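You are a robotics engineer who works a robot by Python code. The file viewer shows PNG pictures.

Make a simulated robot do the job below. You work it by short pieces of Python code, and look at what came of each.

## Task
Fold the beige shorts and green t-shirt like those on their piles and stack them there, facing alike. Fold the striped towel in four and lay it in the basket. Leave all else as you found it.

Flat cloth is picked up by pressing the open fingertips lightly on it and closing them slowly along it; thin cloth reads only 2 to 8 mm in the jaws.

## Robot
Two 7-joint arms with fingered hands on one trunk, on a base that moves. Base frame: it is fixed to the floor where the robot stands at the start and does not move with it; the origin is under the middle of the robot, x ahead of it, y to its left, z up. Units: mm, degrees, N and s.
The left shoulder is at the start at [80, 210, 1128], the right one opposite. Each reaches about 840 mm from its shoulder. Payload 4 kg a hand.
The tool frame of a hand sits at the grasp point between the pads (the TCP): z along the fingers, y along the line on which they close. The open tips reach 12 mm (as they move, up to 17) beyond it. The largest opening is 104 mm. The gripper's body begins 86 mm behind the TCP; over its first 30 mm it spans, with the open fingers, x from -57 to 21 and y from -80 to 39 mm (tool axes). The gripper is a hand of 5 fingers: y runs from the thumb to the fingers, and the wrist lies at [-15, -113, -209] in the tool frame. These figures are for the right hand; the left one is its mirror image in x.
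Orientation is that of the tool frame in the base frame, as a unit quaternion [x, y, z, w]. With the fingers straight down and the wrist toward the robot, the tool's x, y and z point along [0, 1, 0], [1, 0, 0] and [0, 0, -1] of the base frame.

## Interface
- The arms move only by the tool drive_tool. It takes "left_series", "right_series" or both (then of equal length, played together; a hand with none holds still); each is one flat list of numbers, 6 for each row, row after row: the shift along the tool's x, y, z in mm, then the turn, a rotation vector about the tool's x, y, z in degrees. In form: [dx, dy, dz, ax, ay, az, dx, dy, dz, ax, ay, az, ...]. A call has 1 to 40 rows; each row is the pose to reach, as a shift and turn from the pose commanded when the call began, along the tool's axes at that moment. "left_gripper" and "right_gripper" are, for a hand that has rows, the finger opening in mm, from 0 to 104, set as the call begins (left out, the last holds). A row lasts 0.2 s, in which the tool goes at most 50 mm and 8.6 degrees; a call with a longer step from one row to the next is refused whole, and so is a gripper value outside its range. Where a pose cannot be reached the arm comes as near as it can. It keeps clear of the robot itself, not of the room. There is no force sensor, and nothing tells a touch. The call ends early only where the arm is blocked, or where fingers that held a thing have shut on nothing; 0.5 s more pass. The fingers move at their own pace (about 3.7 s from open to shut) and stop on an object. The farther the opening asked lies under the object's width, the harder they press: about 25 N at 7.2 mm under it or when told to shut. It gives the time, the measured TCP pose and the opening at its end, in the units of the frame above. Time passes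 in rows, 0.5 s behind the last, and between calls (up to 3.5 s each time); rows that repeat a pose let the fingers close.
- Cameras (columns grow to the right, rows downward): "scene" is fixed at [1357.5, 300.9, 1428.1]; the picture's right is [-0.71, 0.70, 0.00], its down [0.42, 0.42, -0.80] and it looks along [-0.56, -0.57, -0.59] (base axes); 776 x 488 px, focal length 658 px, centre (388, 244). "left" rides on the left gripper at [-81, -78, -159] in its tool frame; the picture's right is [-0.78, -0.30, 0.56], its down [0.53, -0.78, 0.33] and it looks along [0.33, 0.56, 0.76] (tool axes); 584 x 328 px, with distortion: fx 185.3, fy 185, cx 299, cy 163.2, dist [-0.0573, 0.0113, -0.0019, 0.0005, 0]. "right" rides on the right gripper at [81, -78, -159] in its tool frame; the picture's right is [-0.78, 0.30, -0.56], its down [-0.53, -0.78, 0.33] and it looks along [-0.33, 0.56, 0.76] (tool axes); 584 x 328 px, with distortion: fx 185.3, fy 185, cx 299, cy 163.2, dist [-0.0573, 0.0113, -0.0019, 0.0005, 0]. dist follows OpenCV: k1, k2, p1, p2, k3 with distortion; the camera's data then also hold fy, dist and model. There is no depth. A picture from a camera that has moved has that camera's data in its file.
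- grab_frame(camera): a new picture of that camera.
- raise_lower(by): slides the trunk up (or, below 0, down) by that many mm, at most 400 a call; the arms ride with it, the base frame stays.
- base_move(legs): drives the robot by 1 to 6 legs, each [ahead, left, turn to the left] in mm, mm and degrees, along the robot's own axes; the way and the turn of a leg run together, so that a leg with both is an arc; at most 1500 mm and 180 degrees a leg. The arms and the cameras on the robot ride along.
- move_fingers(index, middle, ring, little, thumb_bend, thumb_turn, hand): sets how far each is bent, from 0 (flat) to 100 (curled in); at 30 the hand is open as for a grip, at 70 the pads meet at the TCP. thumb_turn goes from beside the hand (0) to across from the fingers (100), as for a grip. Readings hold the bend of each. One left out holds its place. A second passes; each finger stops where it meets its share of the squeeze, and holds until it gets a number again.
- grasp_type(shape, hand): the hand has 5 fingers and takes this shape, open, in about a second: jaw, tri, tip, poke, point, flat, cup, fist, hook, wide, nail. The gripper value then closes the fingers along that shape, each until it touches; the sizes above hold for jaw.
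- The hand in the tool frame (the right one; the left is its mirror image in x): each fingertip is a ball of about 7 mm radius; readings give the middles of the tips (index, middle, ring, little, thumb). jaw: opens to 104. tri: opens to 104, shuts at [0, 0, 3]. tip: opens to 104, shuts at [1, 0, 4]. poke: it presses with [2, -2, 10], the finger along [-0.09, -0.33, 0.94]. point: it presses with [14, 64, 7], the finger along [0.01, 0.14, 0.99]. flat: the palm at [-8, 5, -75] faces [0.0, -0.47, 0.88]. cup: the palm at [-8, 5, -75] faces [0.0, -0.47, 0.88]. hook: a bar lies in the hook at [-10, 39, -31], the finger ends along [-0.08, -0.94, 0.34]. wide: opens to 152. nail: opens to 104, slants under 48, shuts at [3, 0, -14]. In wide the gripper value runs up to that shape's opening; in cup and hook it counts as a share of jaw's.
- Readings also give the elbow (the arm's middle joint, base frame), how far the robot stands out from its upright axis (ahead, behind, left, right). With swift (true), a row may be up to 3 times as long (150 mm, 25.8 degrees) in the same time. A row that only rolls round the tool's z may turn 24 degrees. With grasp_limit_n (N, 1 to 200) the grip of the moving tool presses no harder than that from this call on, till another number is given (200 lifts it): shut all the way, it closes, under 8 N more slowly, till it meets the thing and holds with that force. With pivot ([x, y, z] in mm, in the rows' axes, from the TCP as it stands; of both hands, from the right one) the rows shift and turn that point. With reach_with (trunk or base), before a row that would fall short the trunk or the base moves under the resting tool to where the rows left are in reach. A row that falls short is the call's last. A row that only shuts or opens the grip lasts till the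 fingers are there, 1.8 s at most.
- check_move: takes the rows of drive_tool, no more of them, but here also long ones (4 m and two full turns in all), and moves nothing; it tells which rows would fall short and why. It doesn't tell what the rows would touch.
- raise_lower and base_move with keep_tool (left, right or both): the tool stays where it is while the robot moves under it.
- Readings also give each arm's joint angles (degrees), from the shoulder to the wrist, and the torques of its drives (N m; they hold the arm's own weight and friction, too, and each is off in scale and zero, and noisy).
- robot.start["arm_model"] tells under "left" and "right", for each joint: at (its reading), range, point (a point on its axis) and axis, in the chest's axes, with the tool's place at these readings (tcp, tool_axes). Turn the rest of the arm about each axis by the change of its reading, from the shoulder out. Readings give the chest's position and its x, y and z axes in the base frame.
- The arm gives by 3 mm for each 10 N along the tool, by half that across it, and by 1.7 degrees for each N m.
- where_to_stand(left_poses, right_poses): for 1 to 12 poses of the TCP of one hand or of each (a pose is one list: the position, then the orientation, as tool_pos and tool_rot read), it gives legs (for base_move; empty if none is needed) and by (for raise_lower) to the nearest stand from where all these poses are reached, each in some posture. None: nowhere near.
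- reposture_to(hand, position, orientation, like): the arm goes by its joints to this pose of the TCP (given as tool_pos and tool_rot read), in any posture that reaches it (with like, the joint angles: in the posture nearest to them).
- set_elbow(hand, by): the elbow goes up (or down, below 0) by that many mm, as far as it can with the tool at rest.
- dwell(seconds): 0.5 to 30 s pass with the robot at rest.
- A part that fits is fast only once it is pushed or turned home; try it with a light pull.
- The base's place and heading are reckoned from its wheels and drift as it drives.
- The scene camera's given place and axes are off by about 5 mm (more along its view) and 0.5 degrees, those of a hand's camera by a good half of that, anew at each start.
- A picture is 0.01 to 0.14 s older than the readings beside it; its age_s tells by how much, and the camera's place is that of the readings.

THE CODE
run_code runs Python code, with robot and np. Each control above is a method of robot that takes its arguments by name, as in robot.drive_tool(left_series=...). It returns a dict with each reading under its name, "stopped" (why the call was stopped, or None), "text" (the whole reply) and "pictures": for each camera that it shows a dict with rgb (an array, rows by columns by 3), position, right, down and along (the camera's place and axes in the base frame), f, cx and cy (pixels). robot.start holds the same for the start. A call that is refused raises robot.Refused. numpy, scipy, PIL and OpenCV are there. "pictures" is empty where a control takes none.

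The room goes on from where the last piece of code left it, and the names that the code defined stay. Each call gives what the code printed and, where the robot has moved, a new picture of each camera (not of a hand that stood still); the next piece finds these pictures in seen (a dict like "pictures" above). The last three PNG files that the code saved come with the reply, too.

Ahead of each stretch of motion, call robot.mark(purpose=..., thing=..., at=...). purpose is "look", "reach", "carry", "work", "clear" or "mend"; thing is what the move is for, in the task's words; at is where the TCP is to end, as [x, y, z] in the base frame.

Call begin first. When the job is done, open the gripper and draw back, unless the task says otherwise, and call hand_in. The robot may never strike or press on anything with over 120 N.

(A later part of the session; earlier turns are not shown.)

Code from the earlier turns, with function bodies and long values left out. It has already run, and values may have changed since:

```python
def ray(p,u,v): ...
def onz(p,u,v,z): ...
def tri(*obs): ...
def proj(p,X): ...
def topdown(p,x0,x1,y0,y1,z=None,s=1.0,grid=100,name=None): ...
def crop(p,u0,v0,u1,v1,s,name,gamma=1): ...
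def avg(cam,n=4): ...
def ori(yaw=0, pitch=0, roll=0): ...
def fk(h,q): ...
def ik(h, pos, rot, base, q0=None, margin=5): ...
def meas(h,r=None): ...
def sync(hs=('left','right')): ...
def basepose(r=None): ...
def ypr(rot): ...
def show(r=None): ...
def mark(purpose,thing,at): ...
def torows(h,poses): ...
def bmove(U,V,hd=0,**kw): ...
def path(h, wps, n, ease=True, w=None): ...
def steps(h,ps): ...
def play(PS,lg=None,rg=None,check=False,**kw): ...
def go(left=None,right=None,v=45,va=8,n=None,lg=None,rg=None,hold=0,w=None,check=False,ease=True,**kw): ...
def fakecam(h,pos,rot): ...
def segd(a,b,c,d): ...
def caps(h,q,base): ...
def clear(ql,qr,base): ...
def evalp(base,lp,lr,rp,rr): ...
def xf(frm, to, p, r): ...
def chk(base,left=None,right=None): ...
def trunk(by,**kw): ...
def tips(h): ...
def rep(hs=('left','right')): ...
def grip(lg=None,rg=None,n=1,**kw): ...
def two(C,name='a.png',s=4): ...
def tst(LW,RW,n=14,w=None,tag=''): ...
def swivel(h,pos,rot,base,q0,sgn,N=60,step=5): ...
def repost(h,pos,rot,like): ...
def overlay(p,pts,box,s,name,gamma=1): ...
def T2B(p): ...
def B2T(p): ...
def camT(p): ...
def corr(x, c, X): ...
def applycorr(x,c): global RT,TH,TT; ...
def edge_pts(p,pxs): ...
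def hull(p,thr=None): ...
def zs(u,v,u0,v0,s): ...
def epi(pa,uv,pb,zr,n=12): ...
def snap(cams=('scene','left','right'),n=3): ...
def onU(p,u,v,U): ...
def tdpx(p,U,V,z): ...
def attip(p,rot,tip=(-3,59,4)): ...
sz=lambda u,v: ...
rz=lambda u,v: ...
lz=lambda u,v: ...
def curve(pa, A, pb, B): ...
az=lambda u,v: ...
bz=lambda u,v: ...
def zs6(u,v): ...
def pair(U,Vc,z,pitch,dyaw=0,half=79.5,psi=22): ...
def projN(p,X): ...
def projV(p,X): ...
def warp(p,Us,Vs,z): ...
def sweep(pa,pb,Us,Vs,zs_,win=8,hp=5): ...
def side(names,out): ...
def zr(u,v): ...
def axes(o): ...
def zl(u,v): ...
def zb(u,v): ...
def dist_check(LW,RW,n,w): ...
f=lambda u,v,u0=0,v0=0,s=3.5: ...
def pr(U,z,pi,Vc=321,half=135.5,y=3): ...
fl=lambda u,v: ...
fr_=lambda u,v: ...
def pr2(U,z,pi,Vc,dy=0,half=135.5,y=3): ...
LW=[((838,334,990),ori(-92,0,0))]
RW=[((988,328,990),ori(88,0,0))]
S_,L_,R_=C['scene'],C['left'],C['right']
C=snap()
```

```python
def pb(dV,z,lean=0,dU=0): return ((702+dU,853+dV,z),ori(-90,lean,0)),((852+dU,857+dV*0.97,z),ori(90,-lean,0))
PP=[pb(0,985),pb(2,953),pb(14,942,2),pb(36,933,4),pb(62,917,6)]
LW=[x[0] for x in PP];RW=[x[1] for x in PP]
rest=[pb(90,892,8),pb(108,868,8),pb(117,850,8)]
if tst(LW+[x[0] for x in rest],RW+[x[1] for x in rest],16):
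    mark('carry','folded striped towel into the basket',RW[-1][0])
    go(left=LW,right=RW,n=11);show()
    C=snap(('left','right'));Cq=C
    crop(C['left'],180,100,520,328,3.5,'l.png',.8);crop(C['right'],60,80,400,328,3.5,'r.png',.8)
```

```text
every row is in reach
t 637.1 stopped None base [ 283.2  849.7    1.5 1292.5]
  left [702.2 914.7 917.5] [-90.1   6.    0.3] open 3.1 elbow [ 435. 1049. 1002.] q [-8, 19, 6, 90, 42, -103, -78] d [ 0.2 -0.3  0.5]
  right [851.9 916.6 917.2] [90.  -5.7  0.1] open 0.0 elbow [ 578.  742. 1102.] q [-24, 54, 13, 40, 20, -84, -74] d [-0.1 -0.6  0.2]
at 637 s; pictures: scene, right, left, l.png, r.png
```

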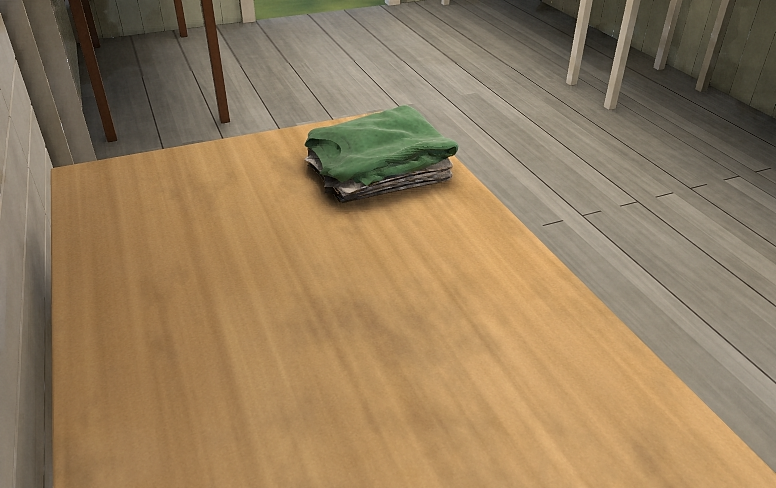

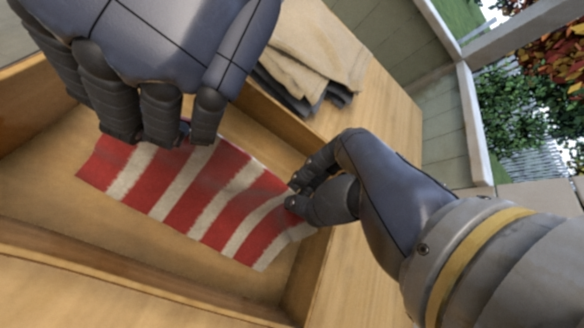

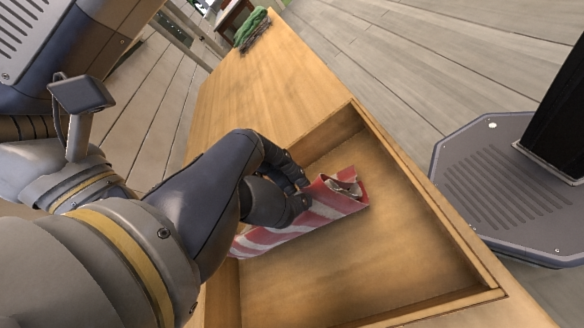

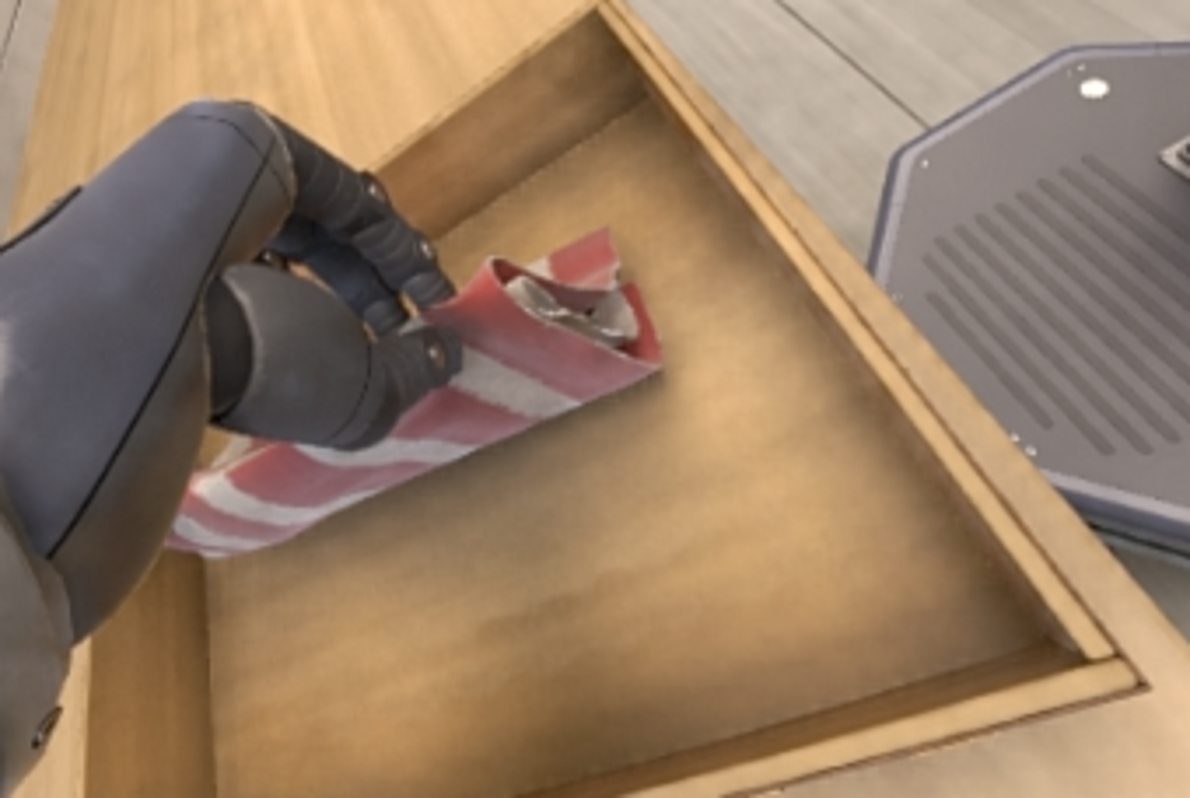

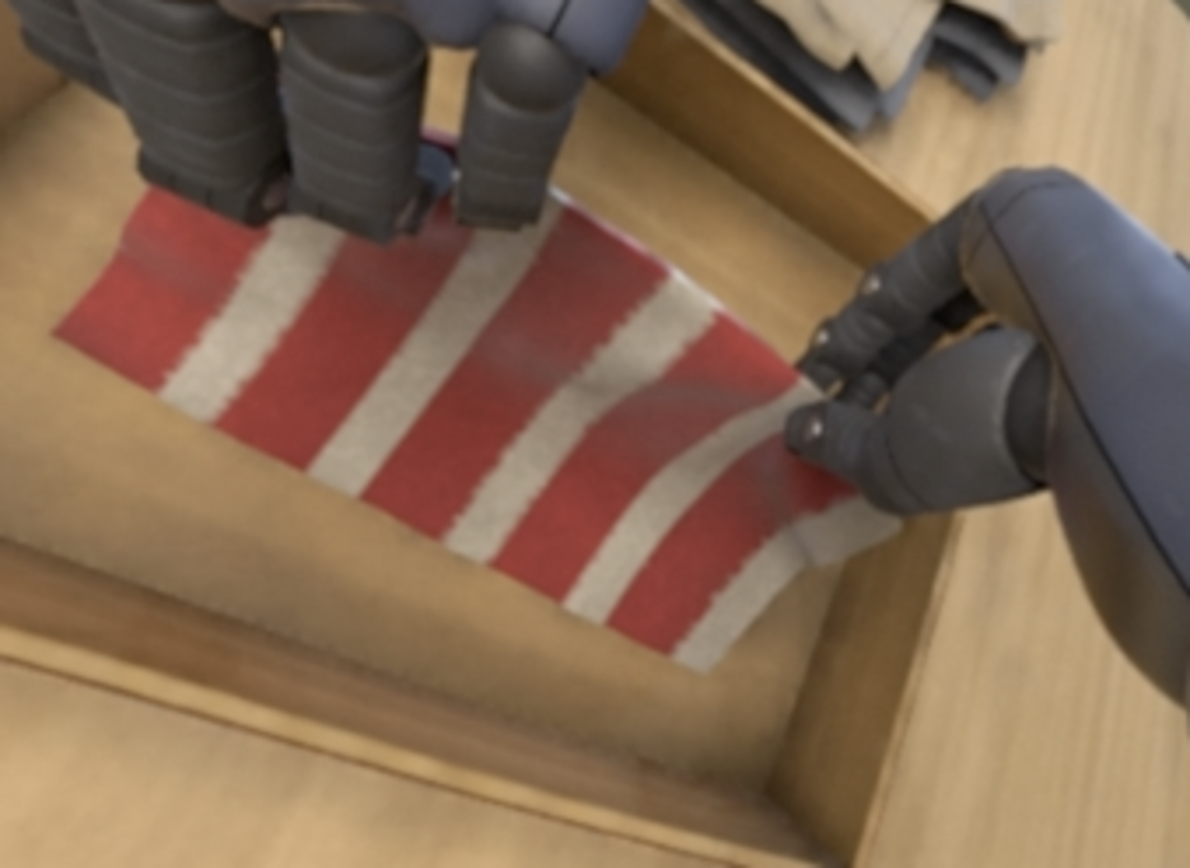

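```python
topdown(C['left'],580,980,760,1060,z=808,s=2.2,grid=50,name='l2.png');topdown(C['right'],580,980,760,1060,z=808,s=2.2,grid=50,name='r2.png');side(['l2.png','r2.png'],'a.png')
crop(C['left'],305,150,385,220,12,'l.png',.8)
```

```text
at 637 s; pictures: r2.png, a.png, l.png
```

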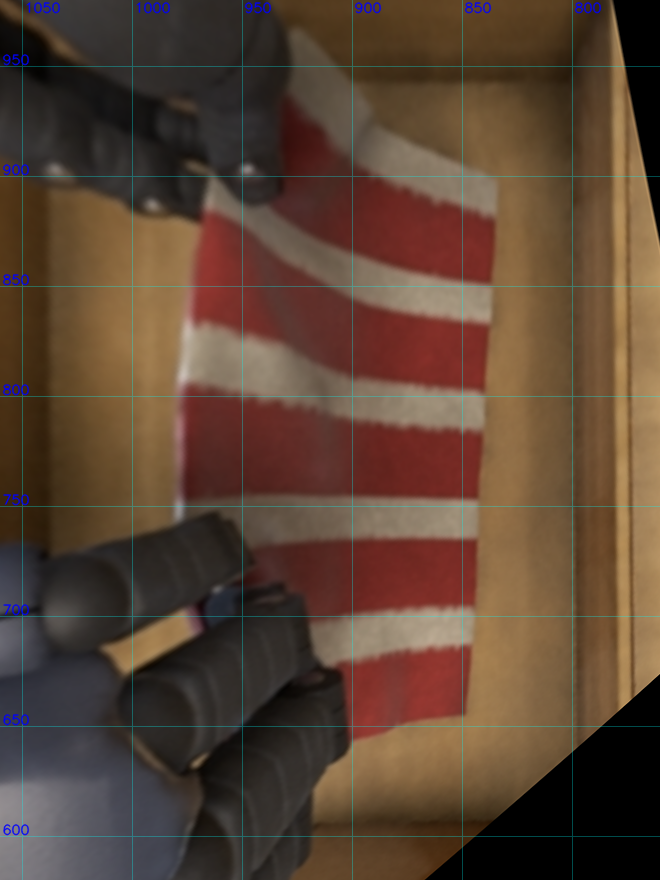

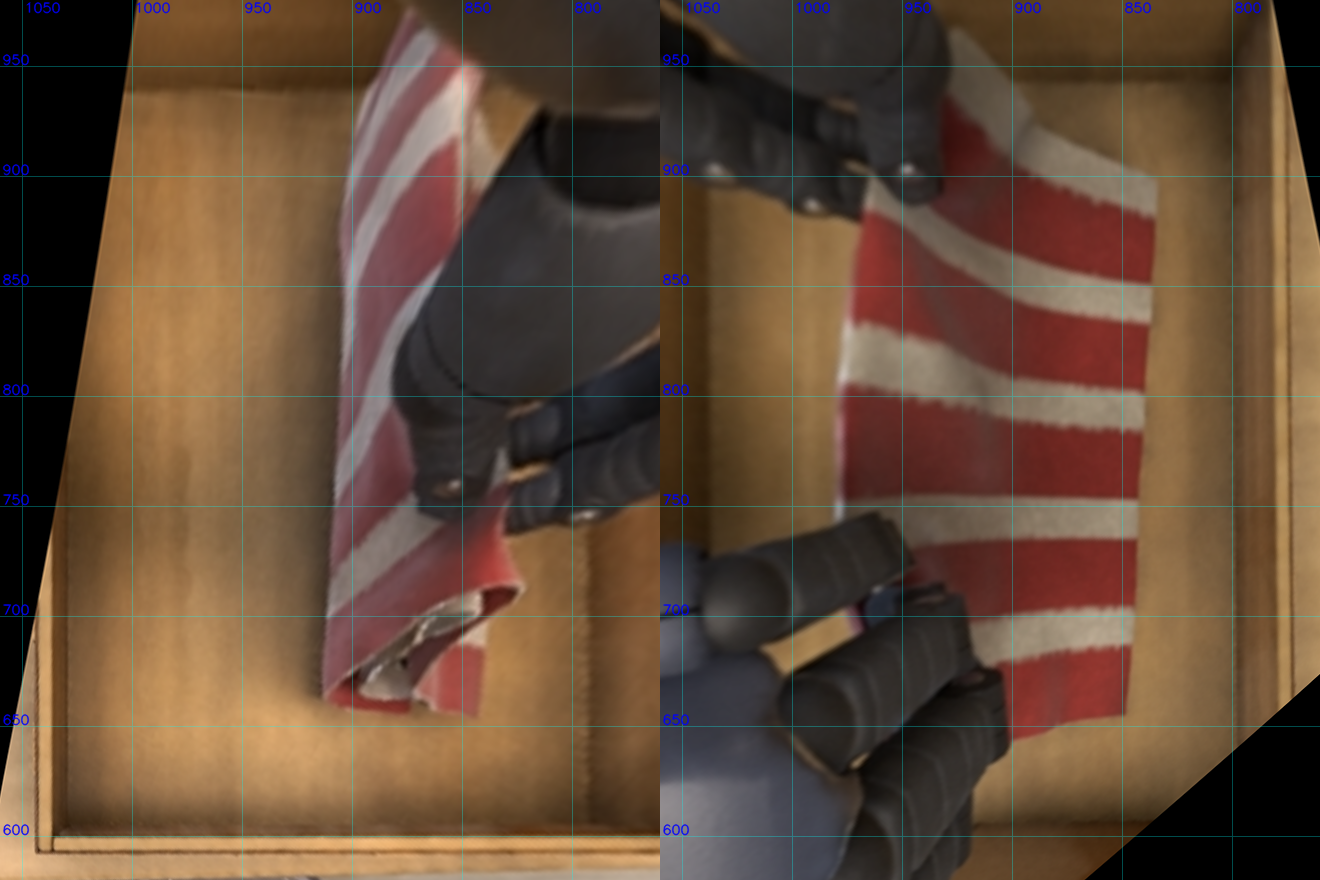

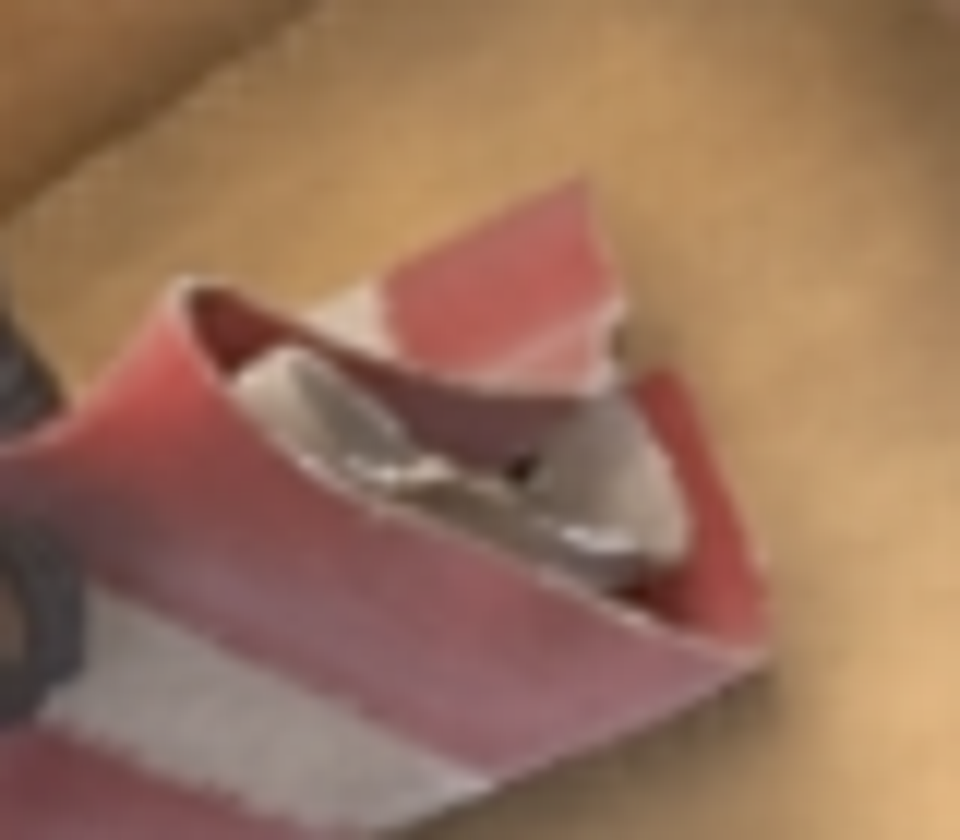

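```python
def pb2(V,z,lean,dR=0): return ((702,V,z),ori(-90,lean,0)),((852,V+dR,z),ori(90,-lean,0))
PP=[pb2(946,908,9,-1),pb2(972,886,11,-3),pb2(981,860,10,-4)]
LW=[x[0] for x in PP];RW=[x[1] for x in PP]
if tst(LW,RW,8):
    mark('carry','folded striped towel into the basket',RW[-1][0])
    go(left=LW,right=RW,n=8);show()
    C=snap(('left','right'));Cr=C
    topdown(C['left'],580,980,760,1060,z=810,s=2.2,grid=50,name='l2.png');topdown(C['right'],580,980,760,1060,z=810,s=2.2,grid=50,name='r2.png');side(['l2.png','r2.png'],'a.png')
    crop(C['left'],240,100,440,280,5,'l.png',.8);crop(C['right'],60,80,400,328,3.5,'r.png',.8)
```

```text
every row is in reach
t 639.8 stopped None base [ 283.2  849.8    1.5 1292.5]
  left [702.2 981.5 860. ] [-89.9  10.1   0.2] open 3.1 elbow [ 425. 1060.  999.] q [2, 16, 10, 79, 44, -103, -95] d [0.2 0.5 0. ]
  right [851.8 977.2 859.7] [89.9 -9.8 -0.1] open 0.0 elbow [ 600.  770. 1152.] q [-27, 66, 10, 8, 17, -63, -73] d [-0.2  0.2 -0.3]
at 640 s; pictures: scene, right, left, a.png, l.png, r.png
```

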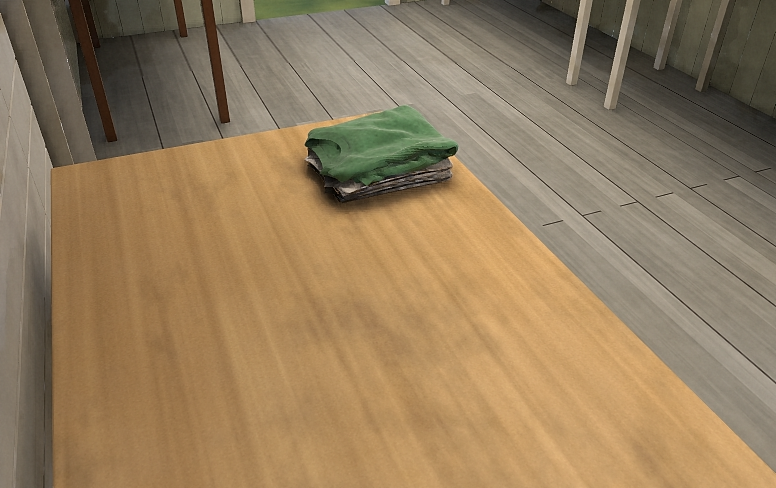

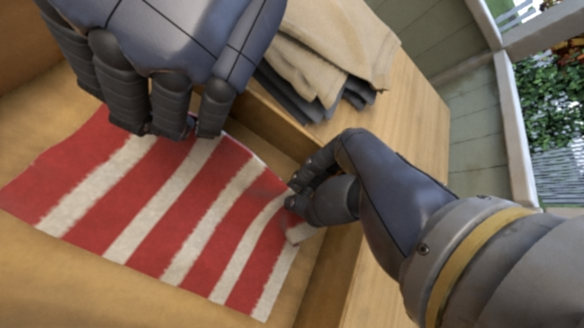

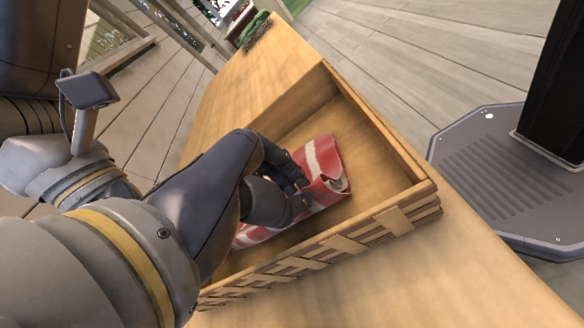

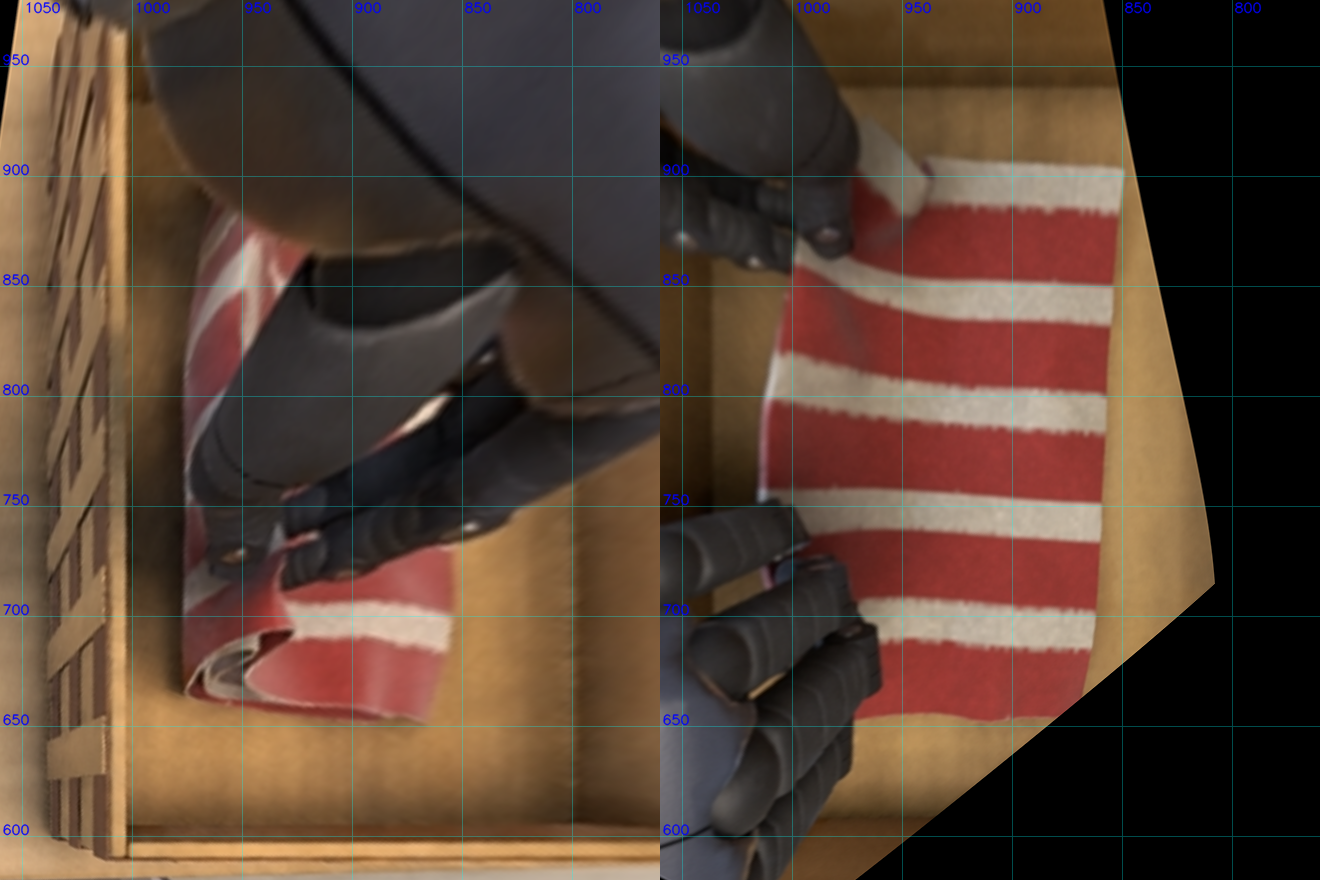

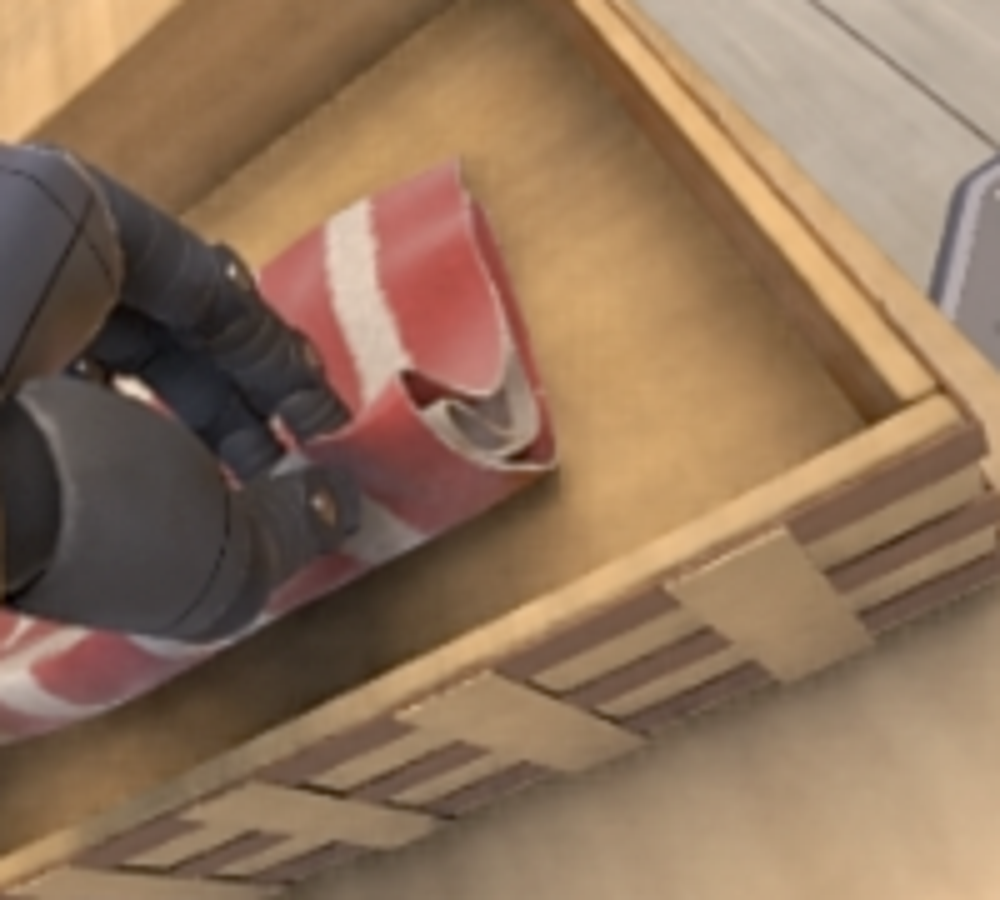

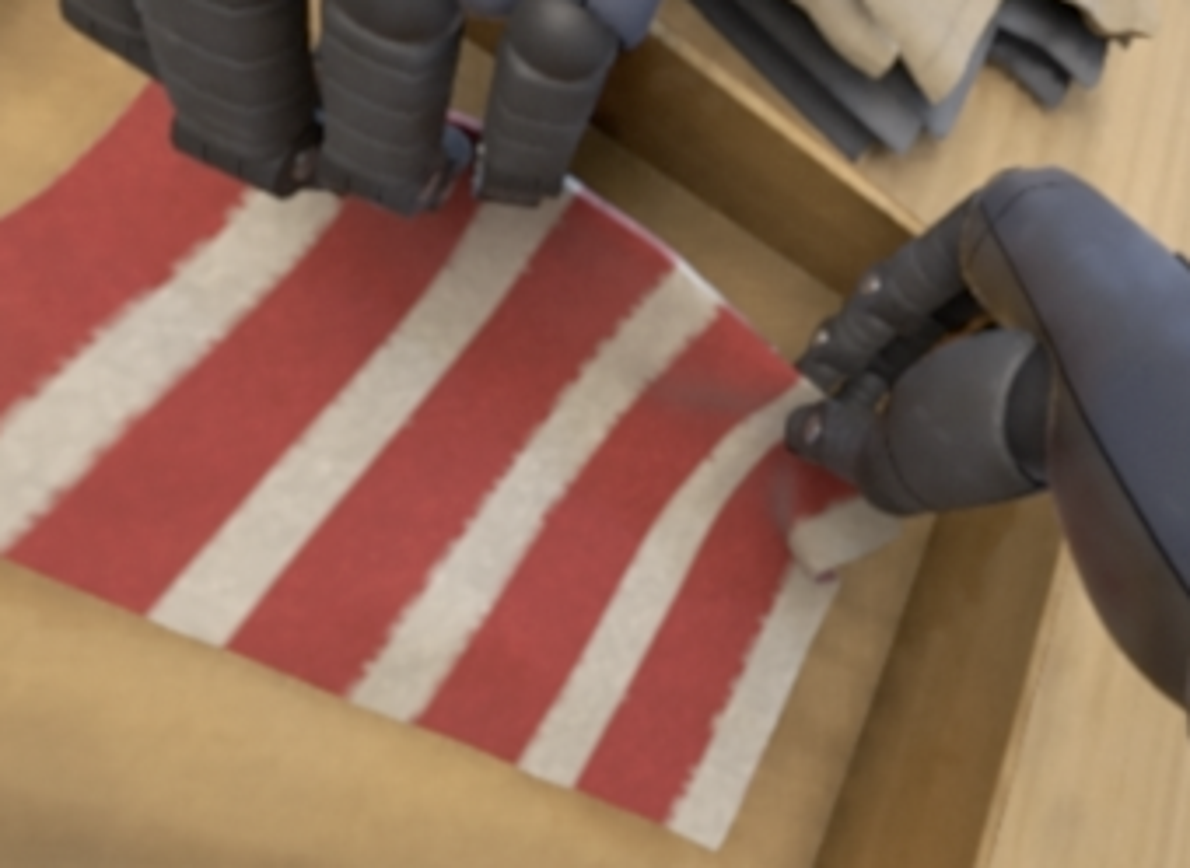

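```python
PP=[pb2(980,863,10,-4),pb2(990,885,8,-4),pb2(985,960,0,-4)]
LW=[x[0] for x in PP];RW=[x[1] for x in PP]
if tst(LW,RW,8):
    mark('clear','folded striped towel',RW[-1][0])
    go(left=LW[:1],right=RW[:1],n=2,hold=1,lg=20,rg=20)
    go(left=LW[1:],right=RW[1:],n=7);show()
    C=snap(('left','right'));Cs=C
    topdown(C['left'],580,980,760,1060,z=812,s=2.2,grid=50,name='l2.png');topdown(C['right'],580,980,760,1060,z=812,s=2.2,grid=50,name='r2.png');side(['l2.png','r2.png'],'a.png')
    crop(C['left'],200,100,440,300,4.5,'l.png',.8);crop(C['right'],60,80,400,328,3.5,'r.png',.8)
```

```text
every row is in reach
t 642.7 stopped None base [ 283.2  849.8    1.5 1292.4]
  left [701.6 984.9 960.5] [-89.9  -0.2  -0. ] open 19.6 elbow [ 461. 1075. 1010.] q [7, 24, -3, 95, 43, -115, -75] d [-0.4 -0.1  0.5]
  right [850.8 981.  960.6] [90.1  0.1  0.2] open 20.2 elbow [ 584.  765. 1125.] q [-28, 60, 14, 36, 22, -82, -70] d [-1.2  0.   0.6]
at 643 s; pictures: scene, right, left, a.png, l.png, r.png
```

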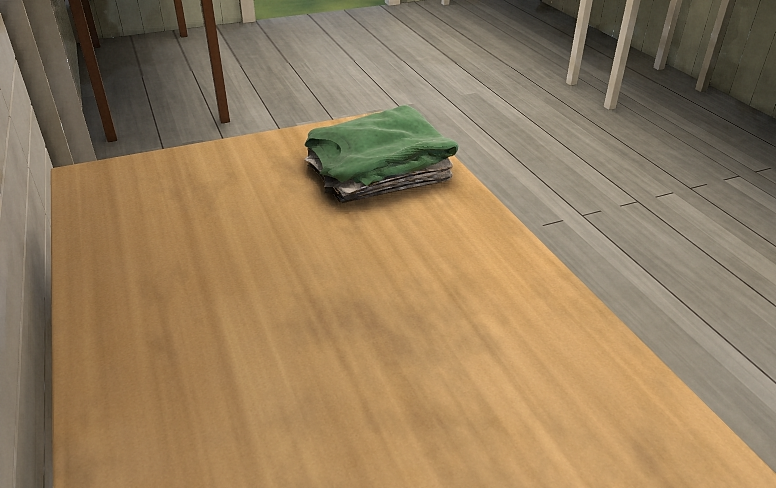

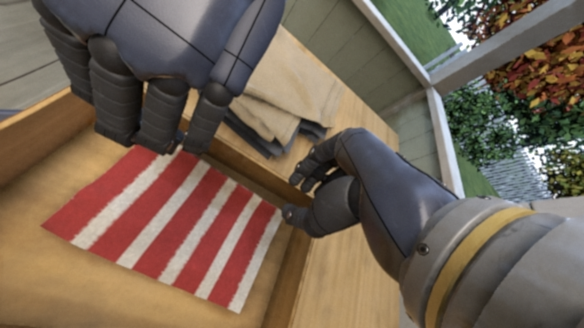

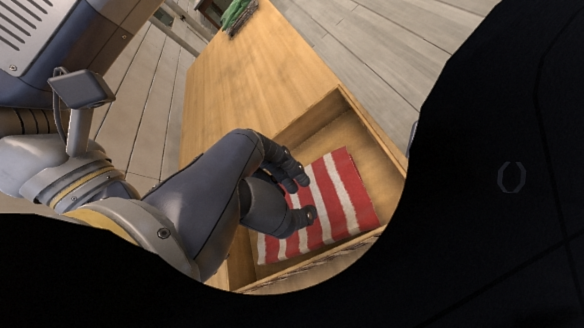

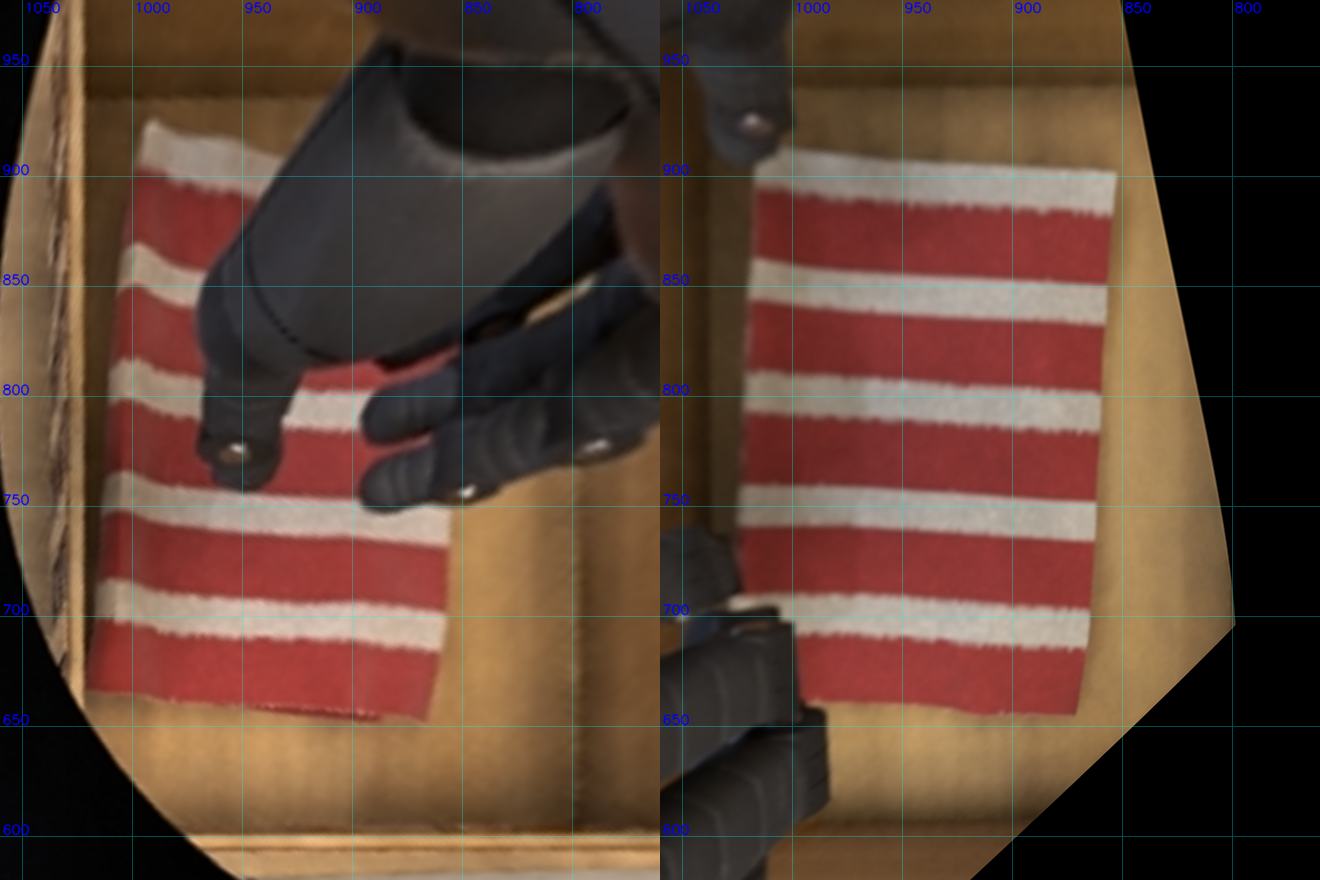

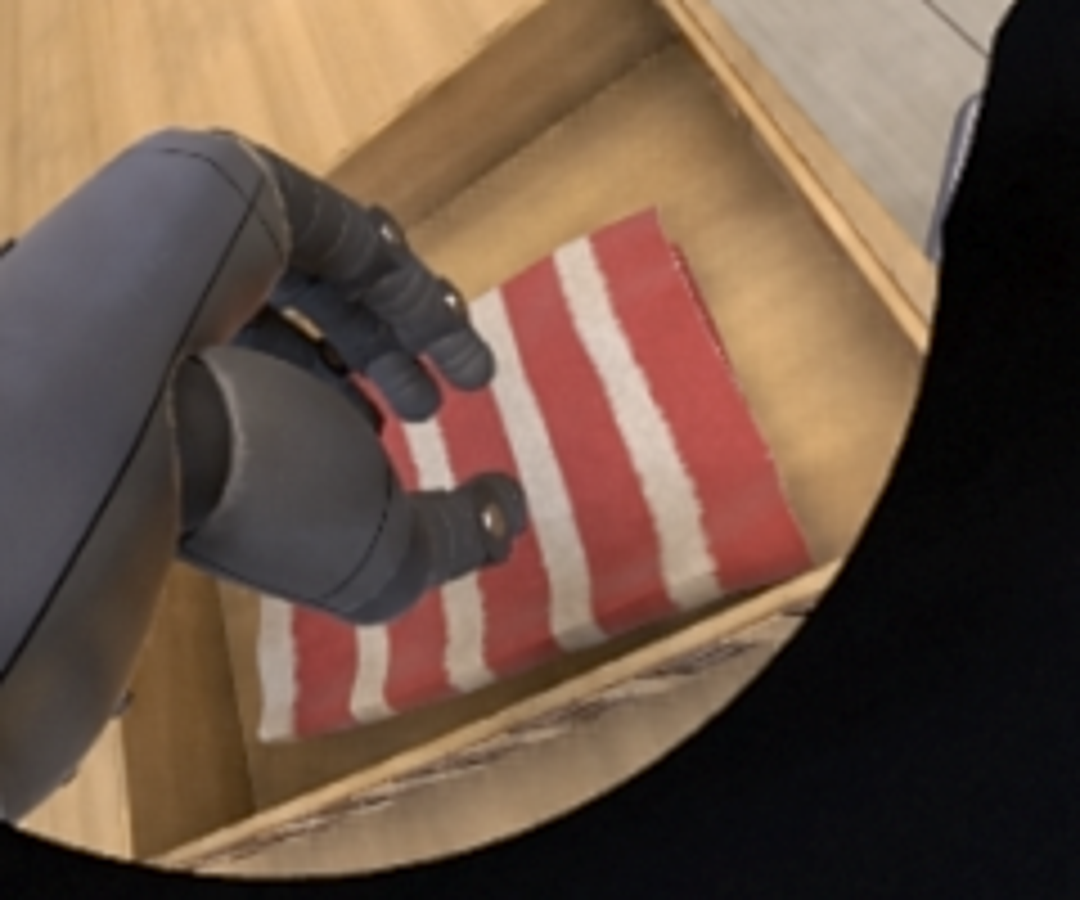

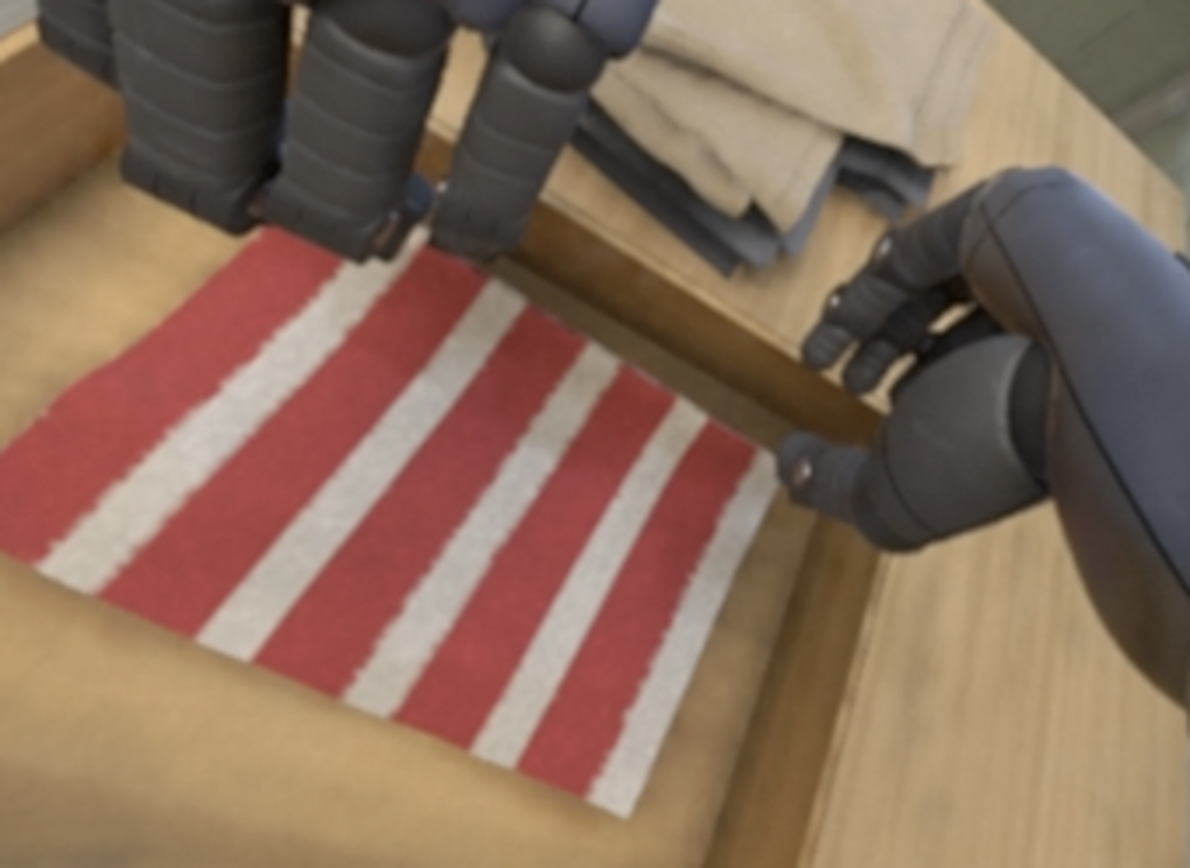

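```python
LW=[((715,1030,1000),ori(-50,12,0)),((700,1130,1080),ori(0,20,0))]
RW=[((800,880,1020),ori(50,10,0)),((690,720,1080),ori(10,20,0))]
if tst(LW,RW,16):
    mark('clear','hands',RW[-1][0])
    go(left=LW,right=RW,n=16,lg=70,rg=70);show()
    C=snap();Ct=C
    topdown(C['left'],560,1040,760,1500,z=830,s=1.5,grid=100,name='t.png')
    crop(C['left'],0,0,584,328,2.2,'l.png',.9);crop(C['right'],0,0,584,328,2.2,'r.png',.9)
```

```text
every row is in reach
t 647.0 stopped None base [ 283.2  849.8    1.5 1292. ]
  left [ 699.4 1129.3 1080.9] [-0.1 19.8  0.1] open 71.4 elbow [ 373. 1059.  992.] q [13, 6, 14, 136, 22, -89, -18] d [-0.6 -0.7  0.9]
  right [ 689.1  719.1 1080.1] [10.2 20.1  0.3] open 70.3 elbow [345. 632. 992.] q [-39, -1, 28, 142, -2, -84, 2] d [-0.9 -0.9  0.1]
at 647 s; pictures: scene, right, left, t.png, l.png, r.png
```

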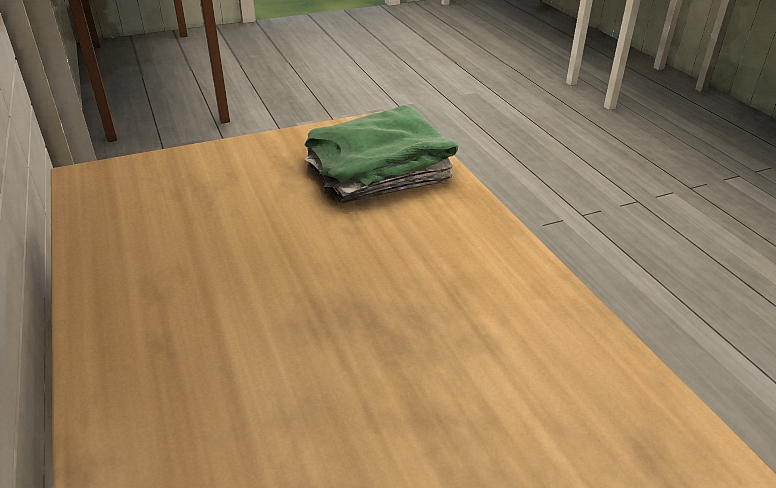

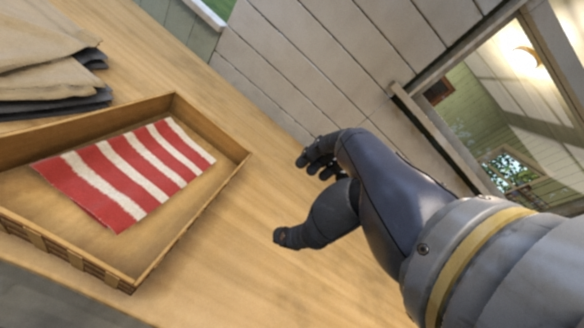

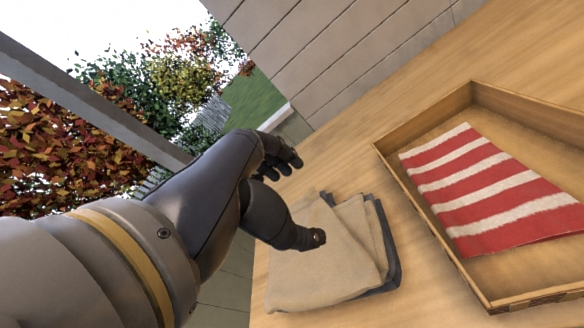

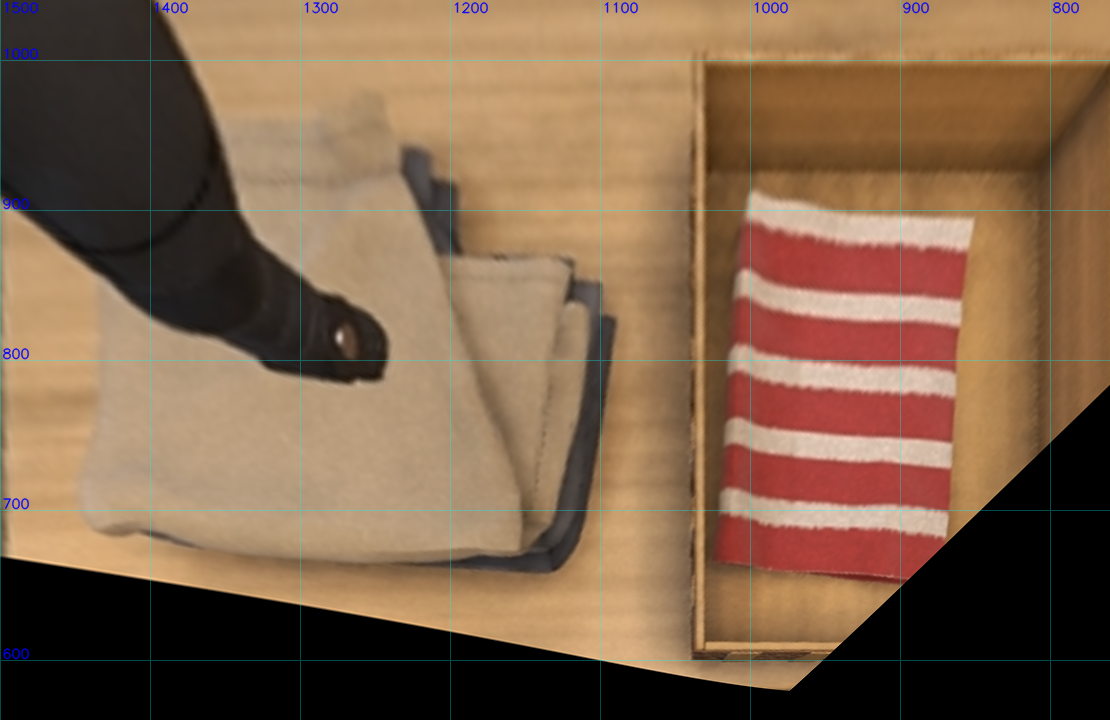

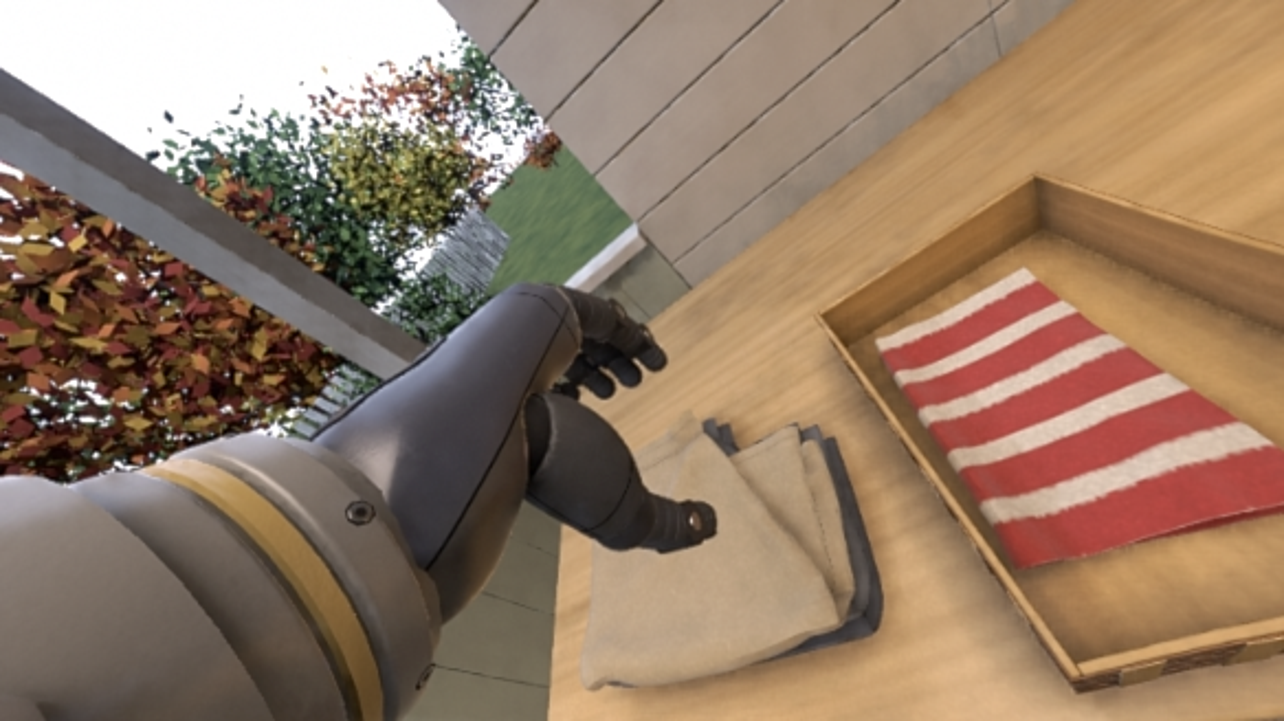

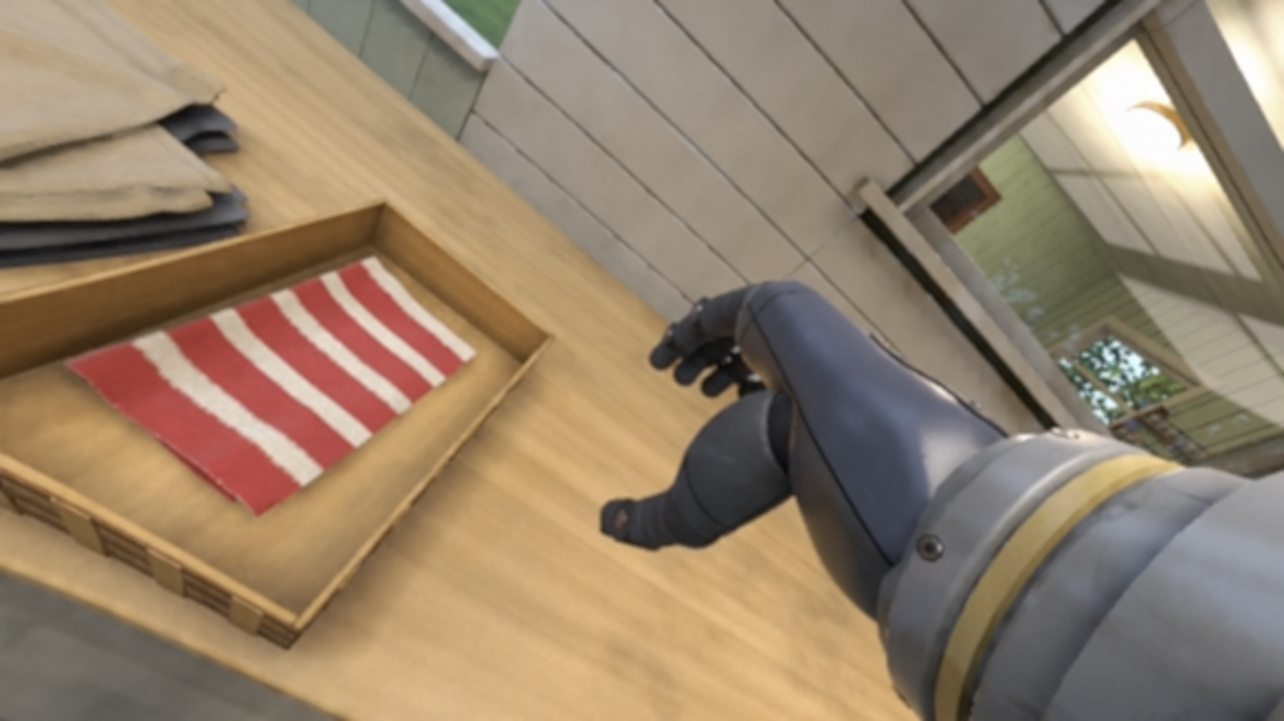

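Request:
hand_in()

```text
Handed in.
```

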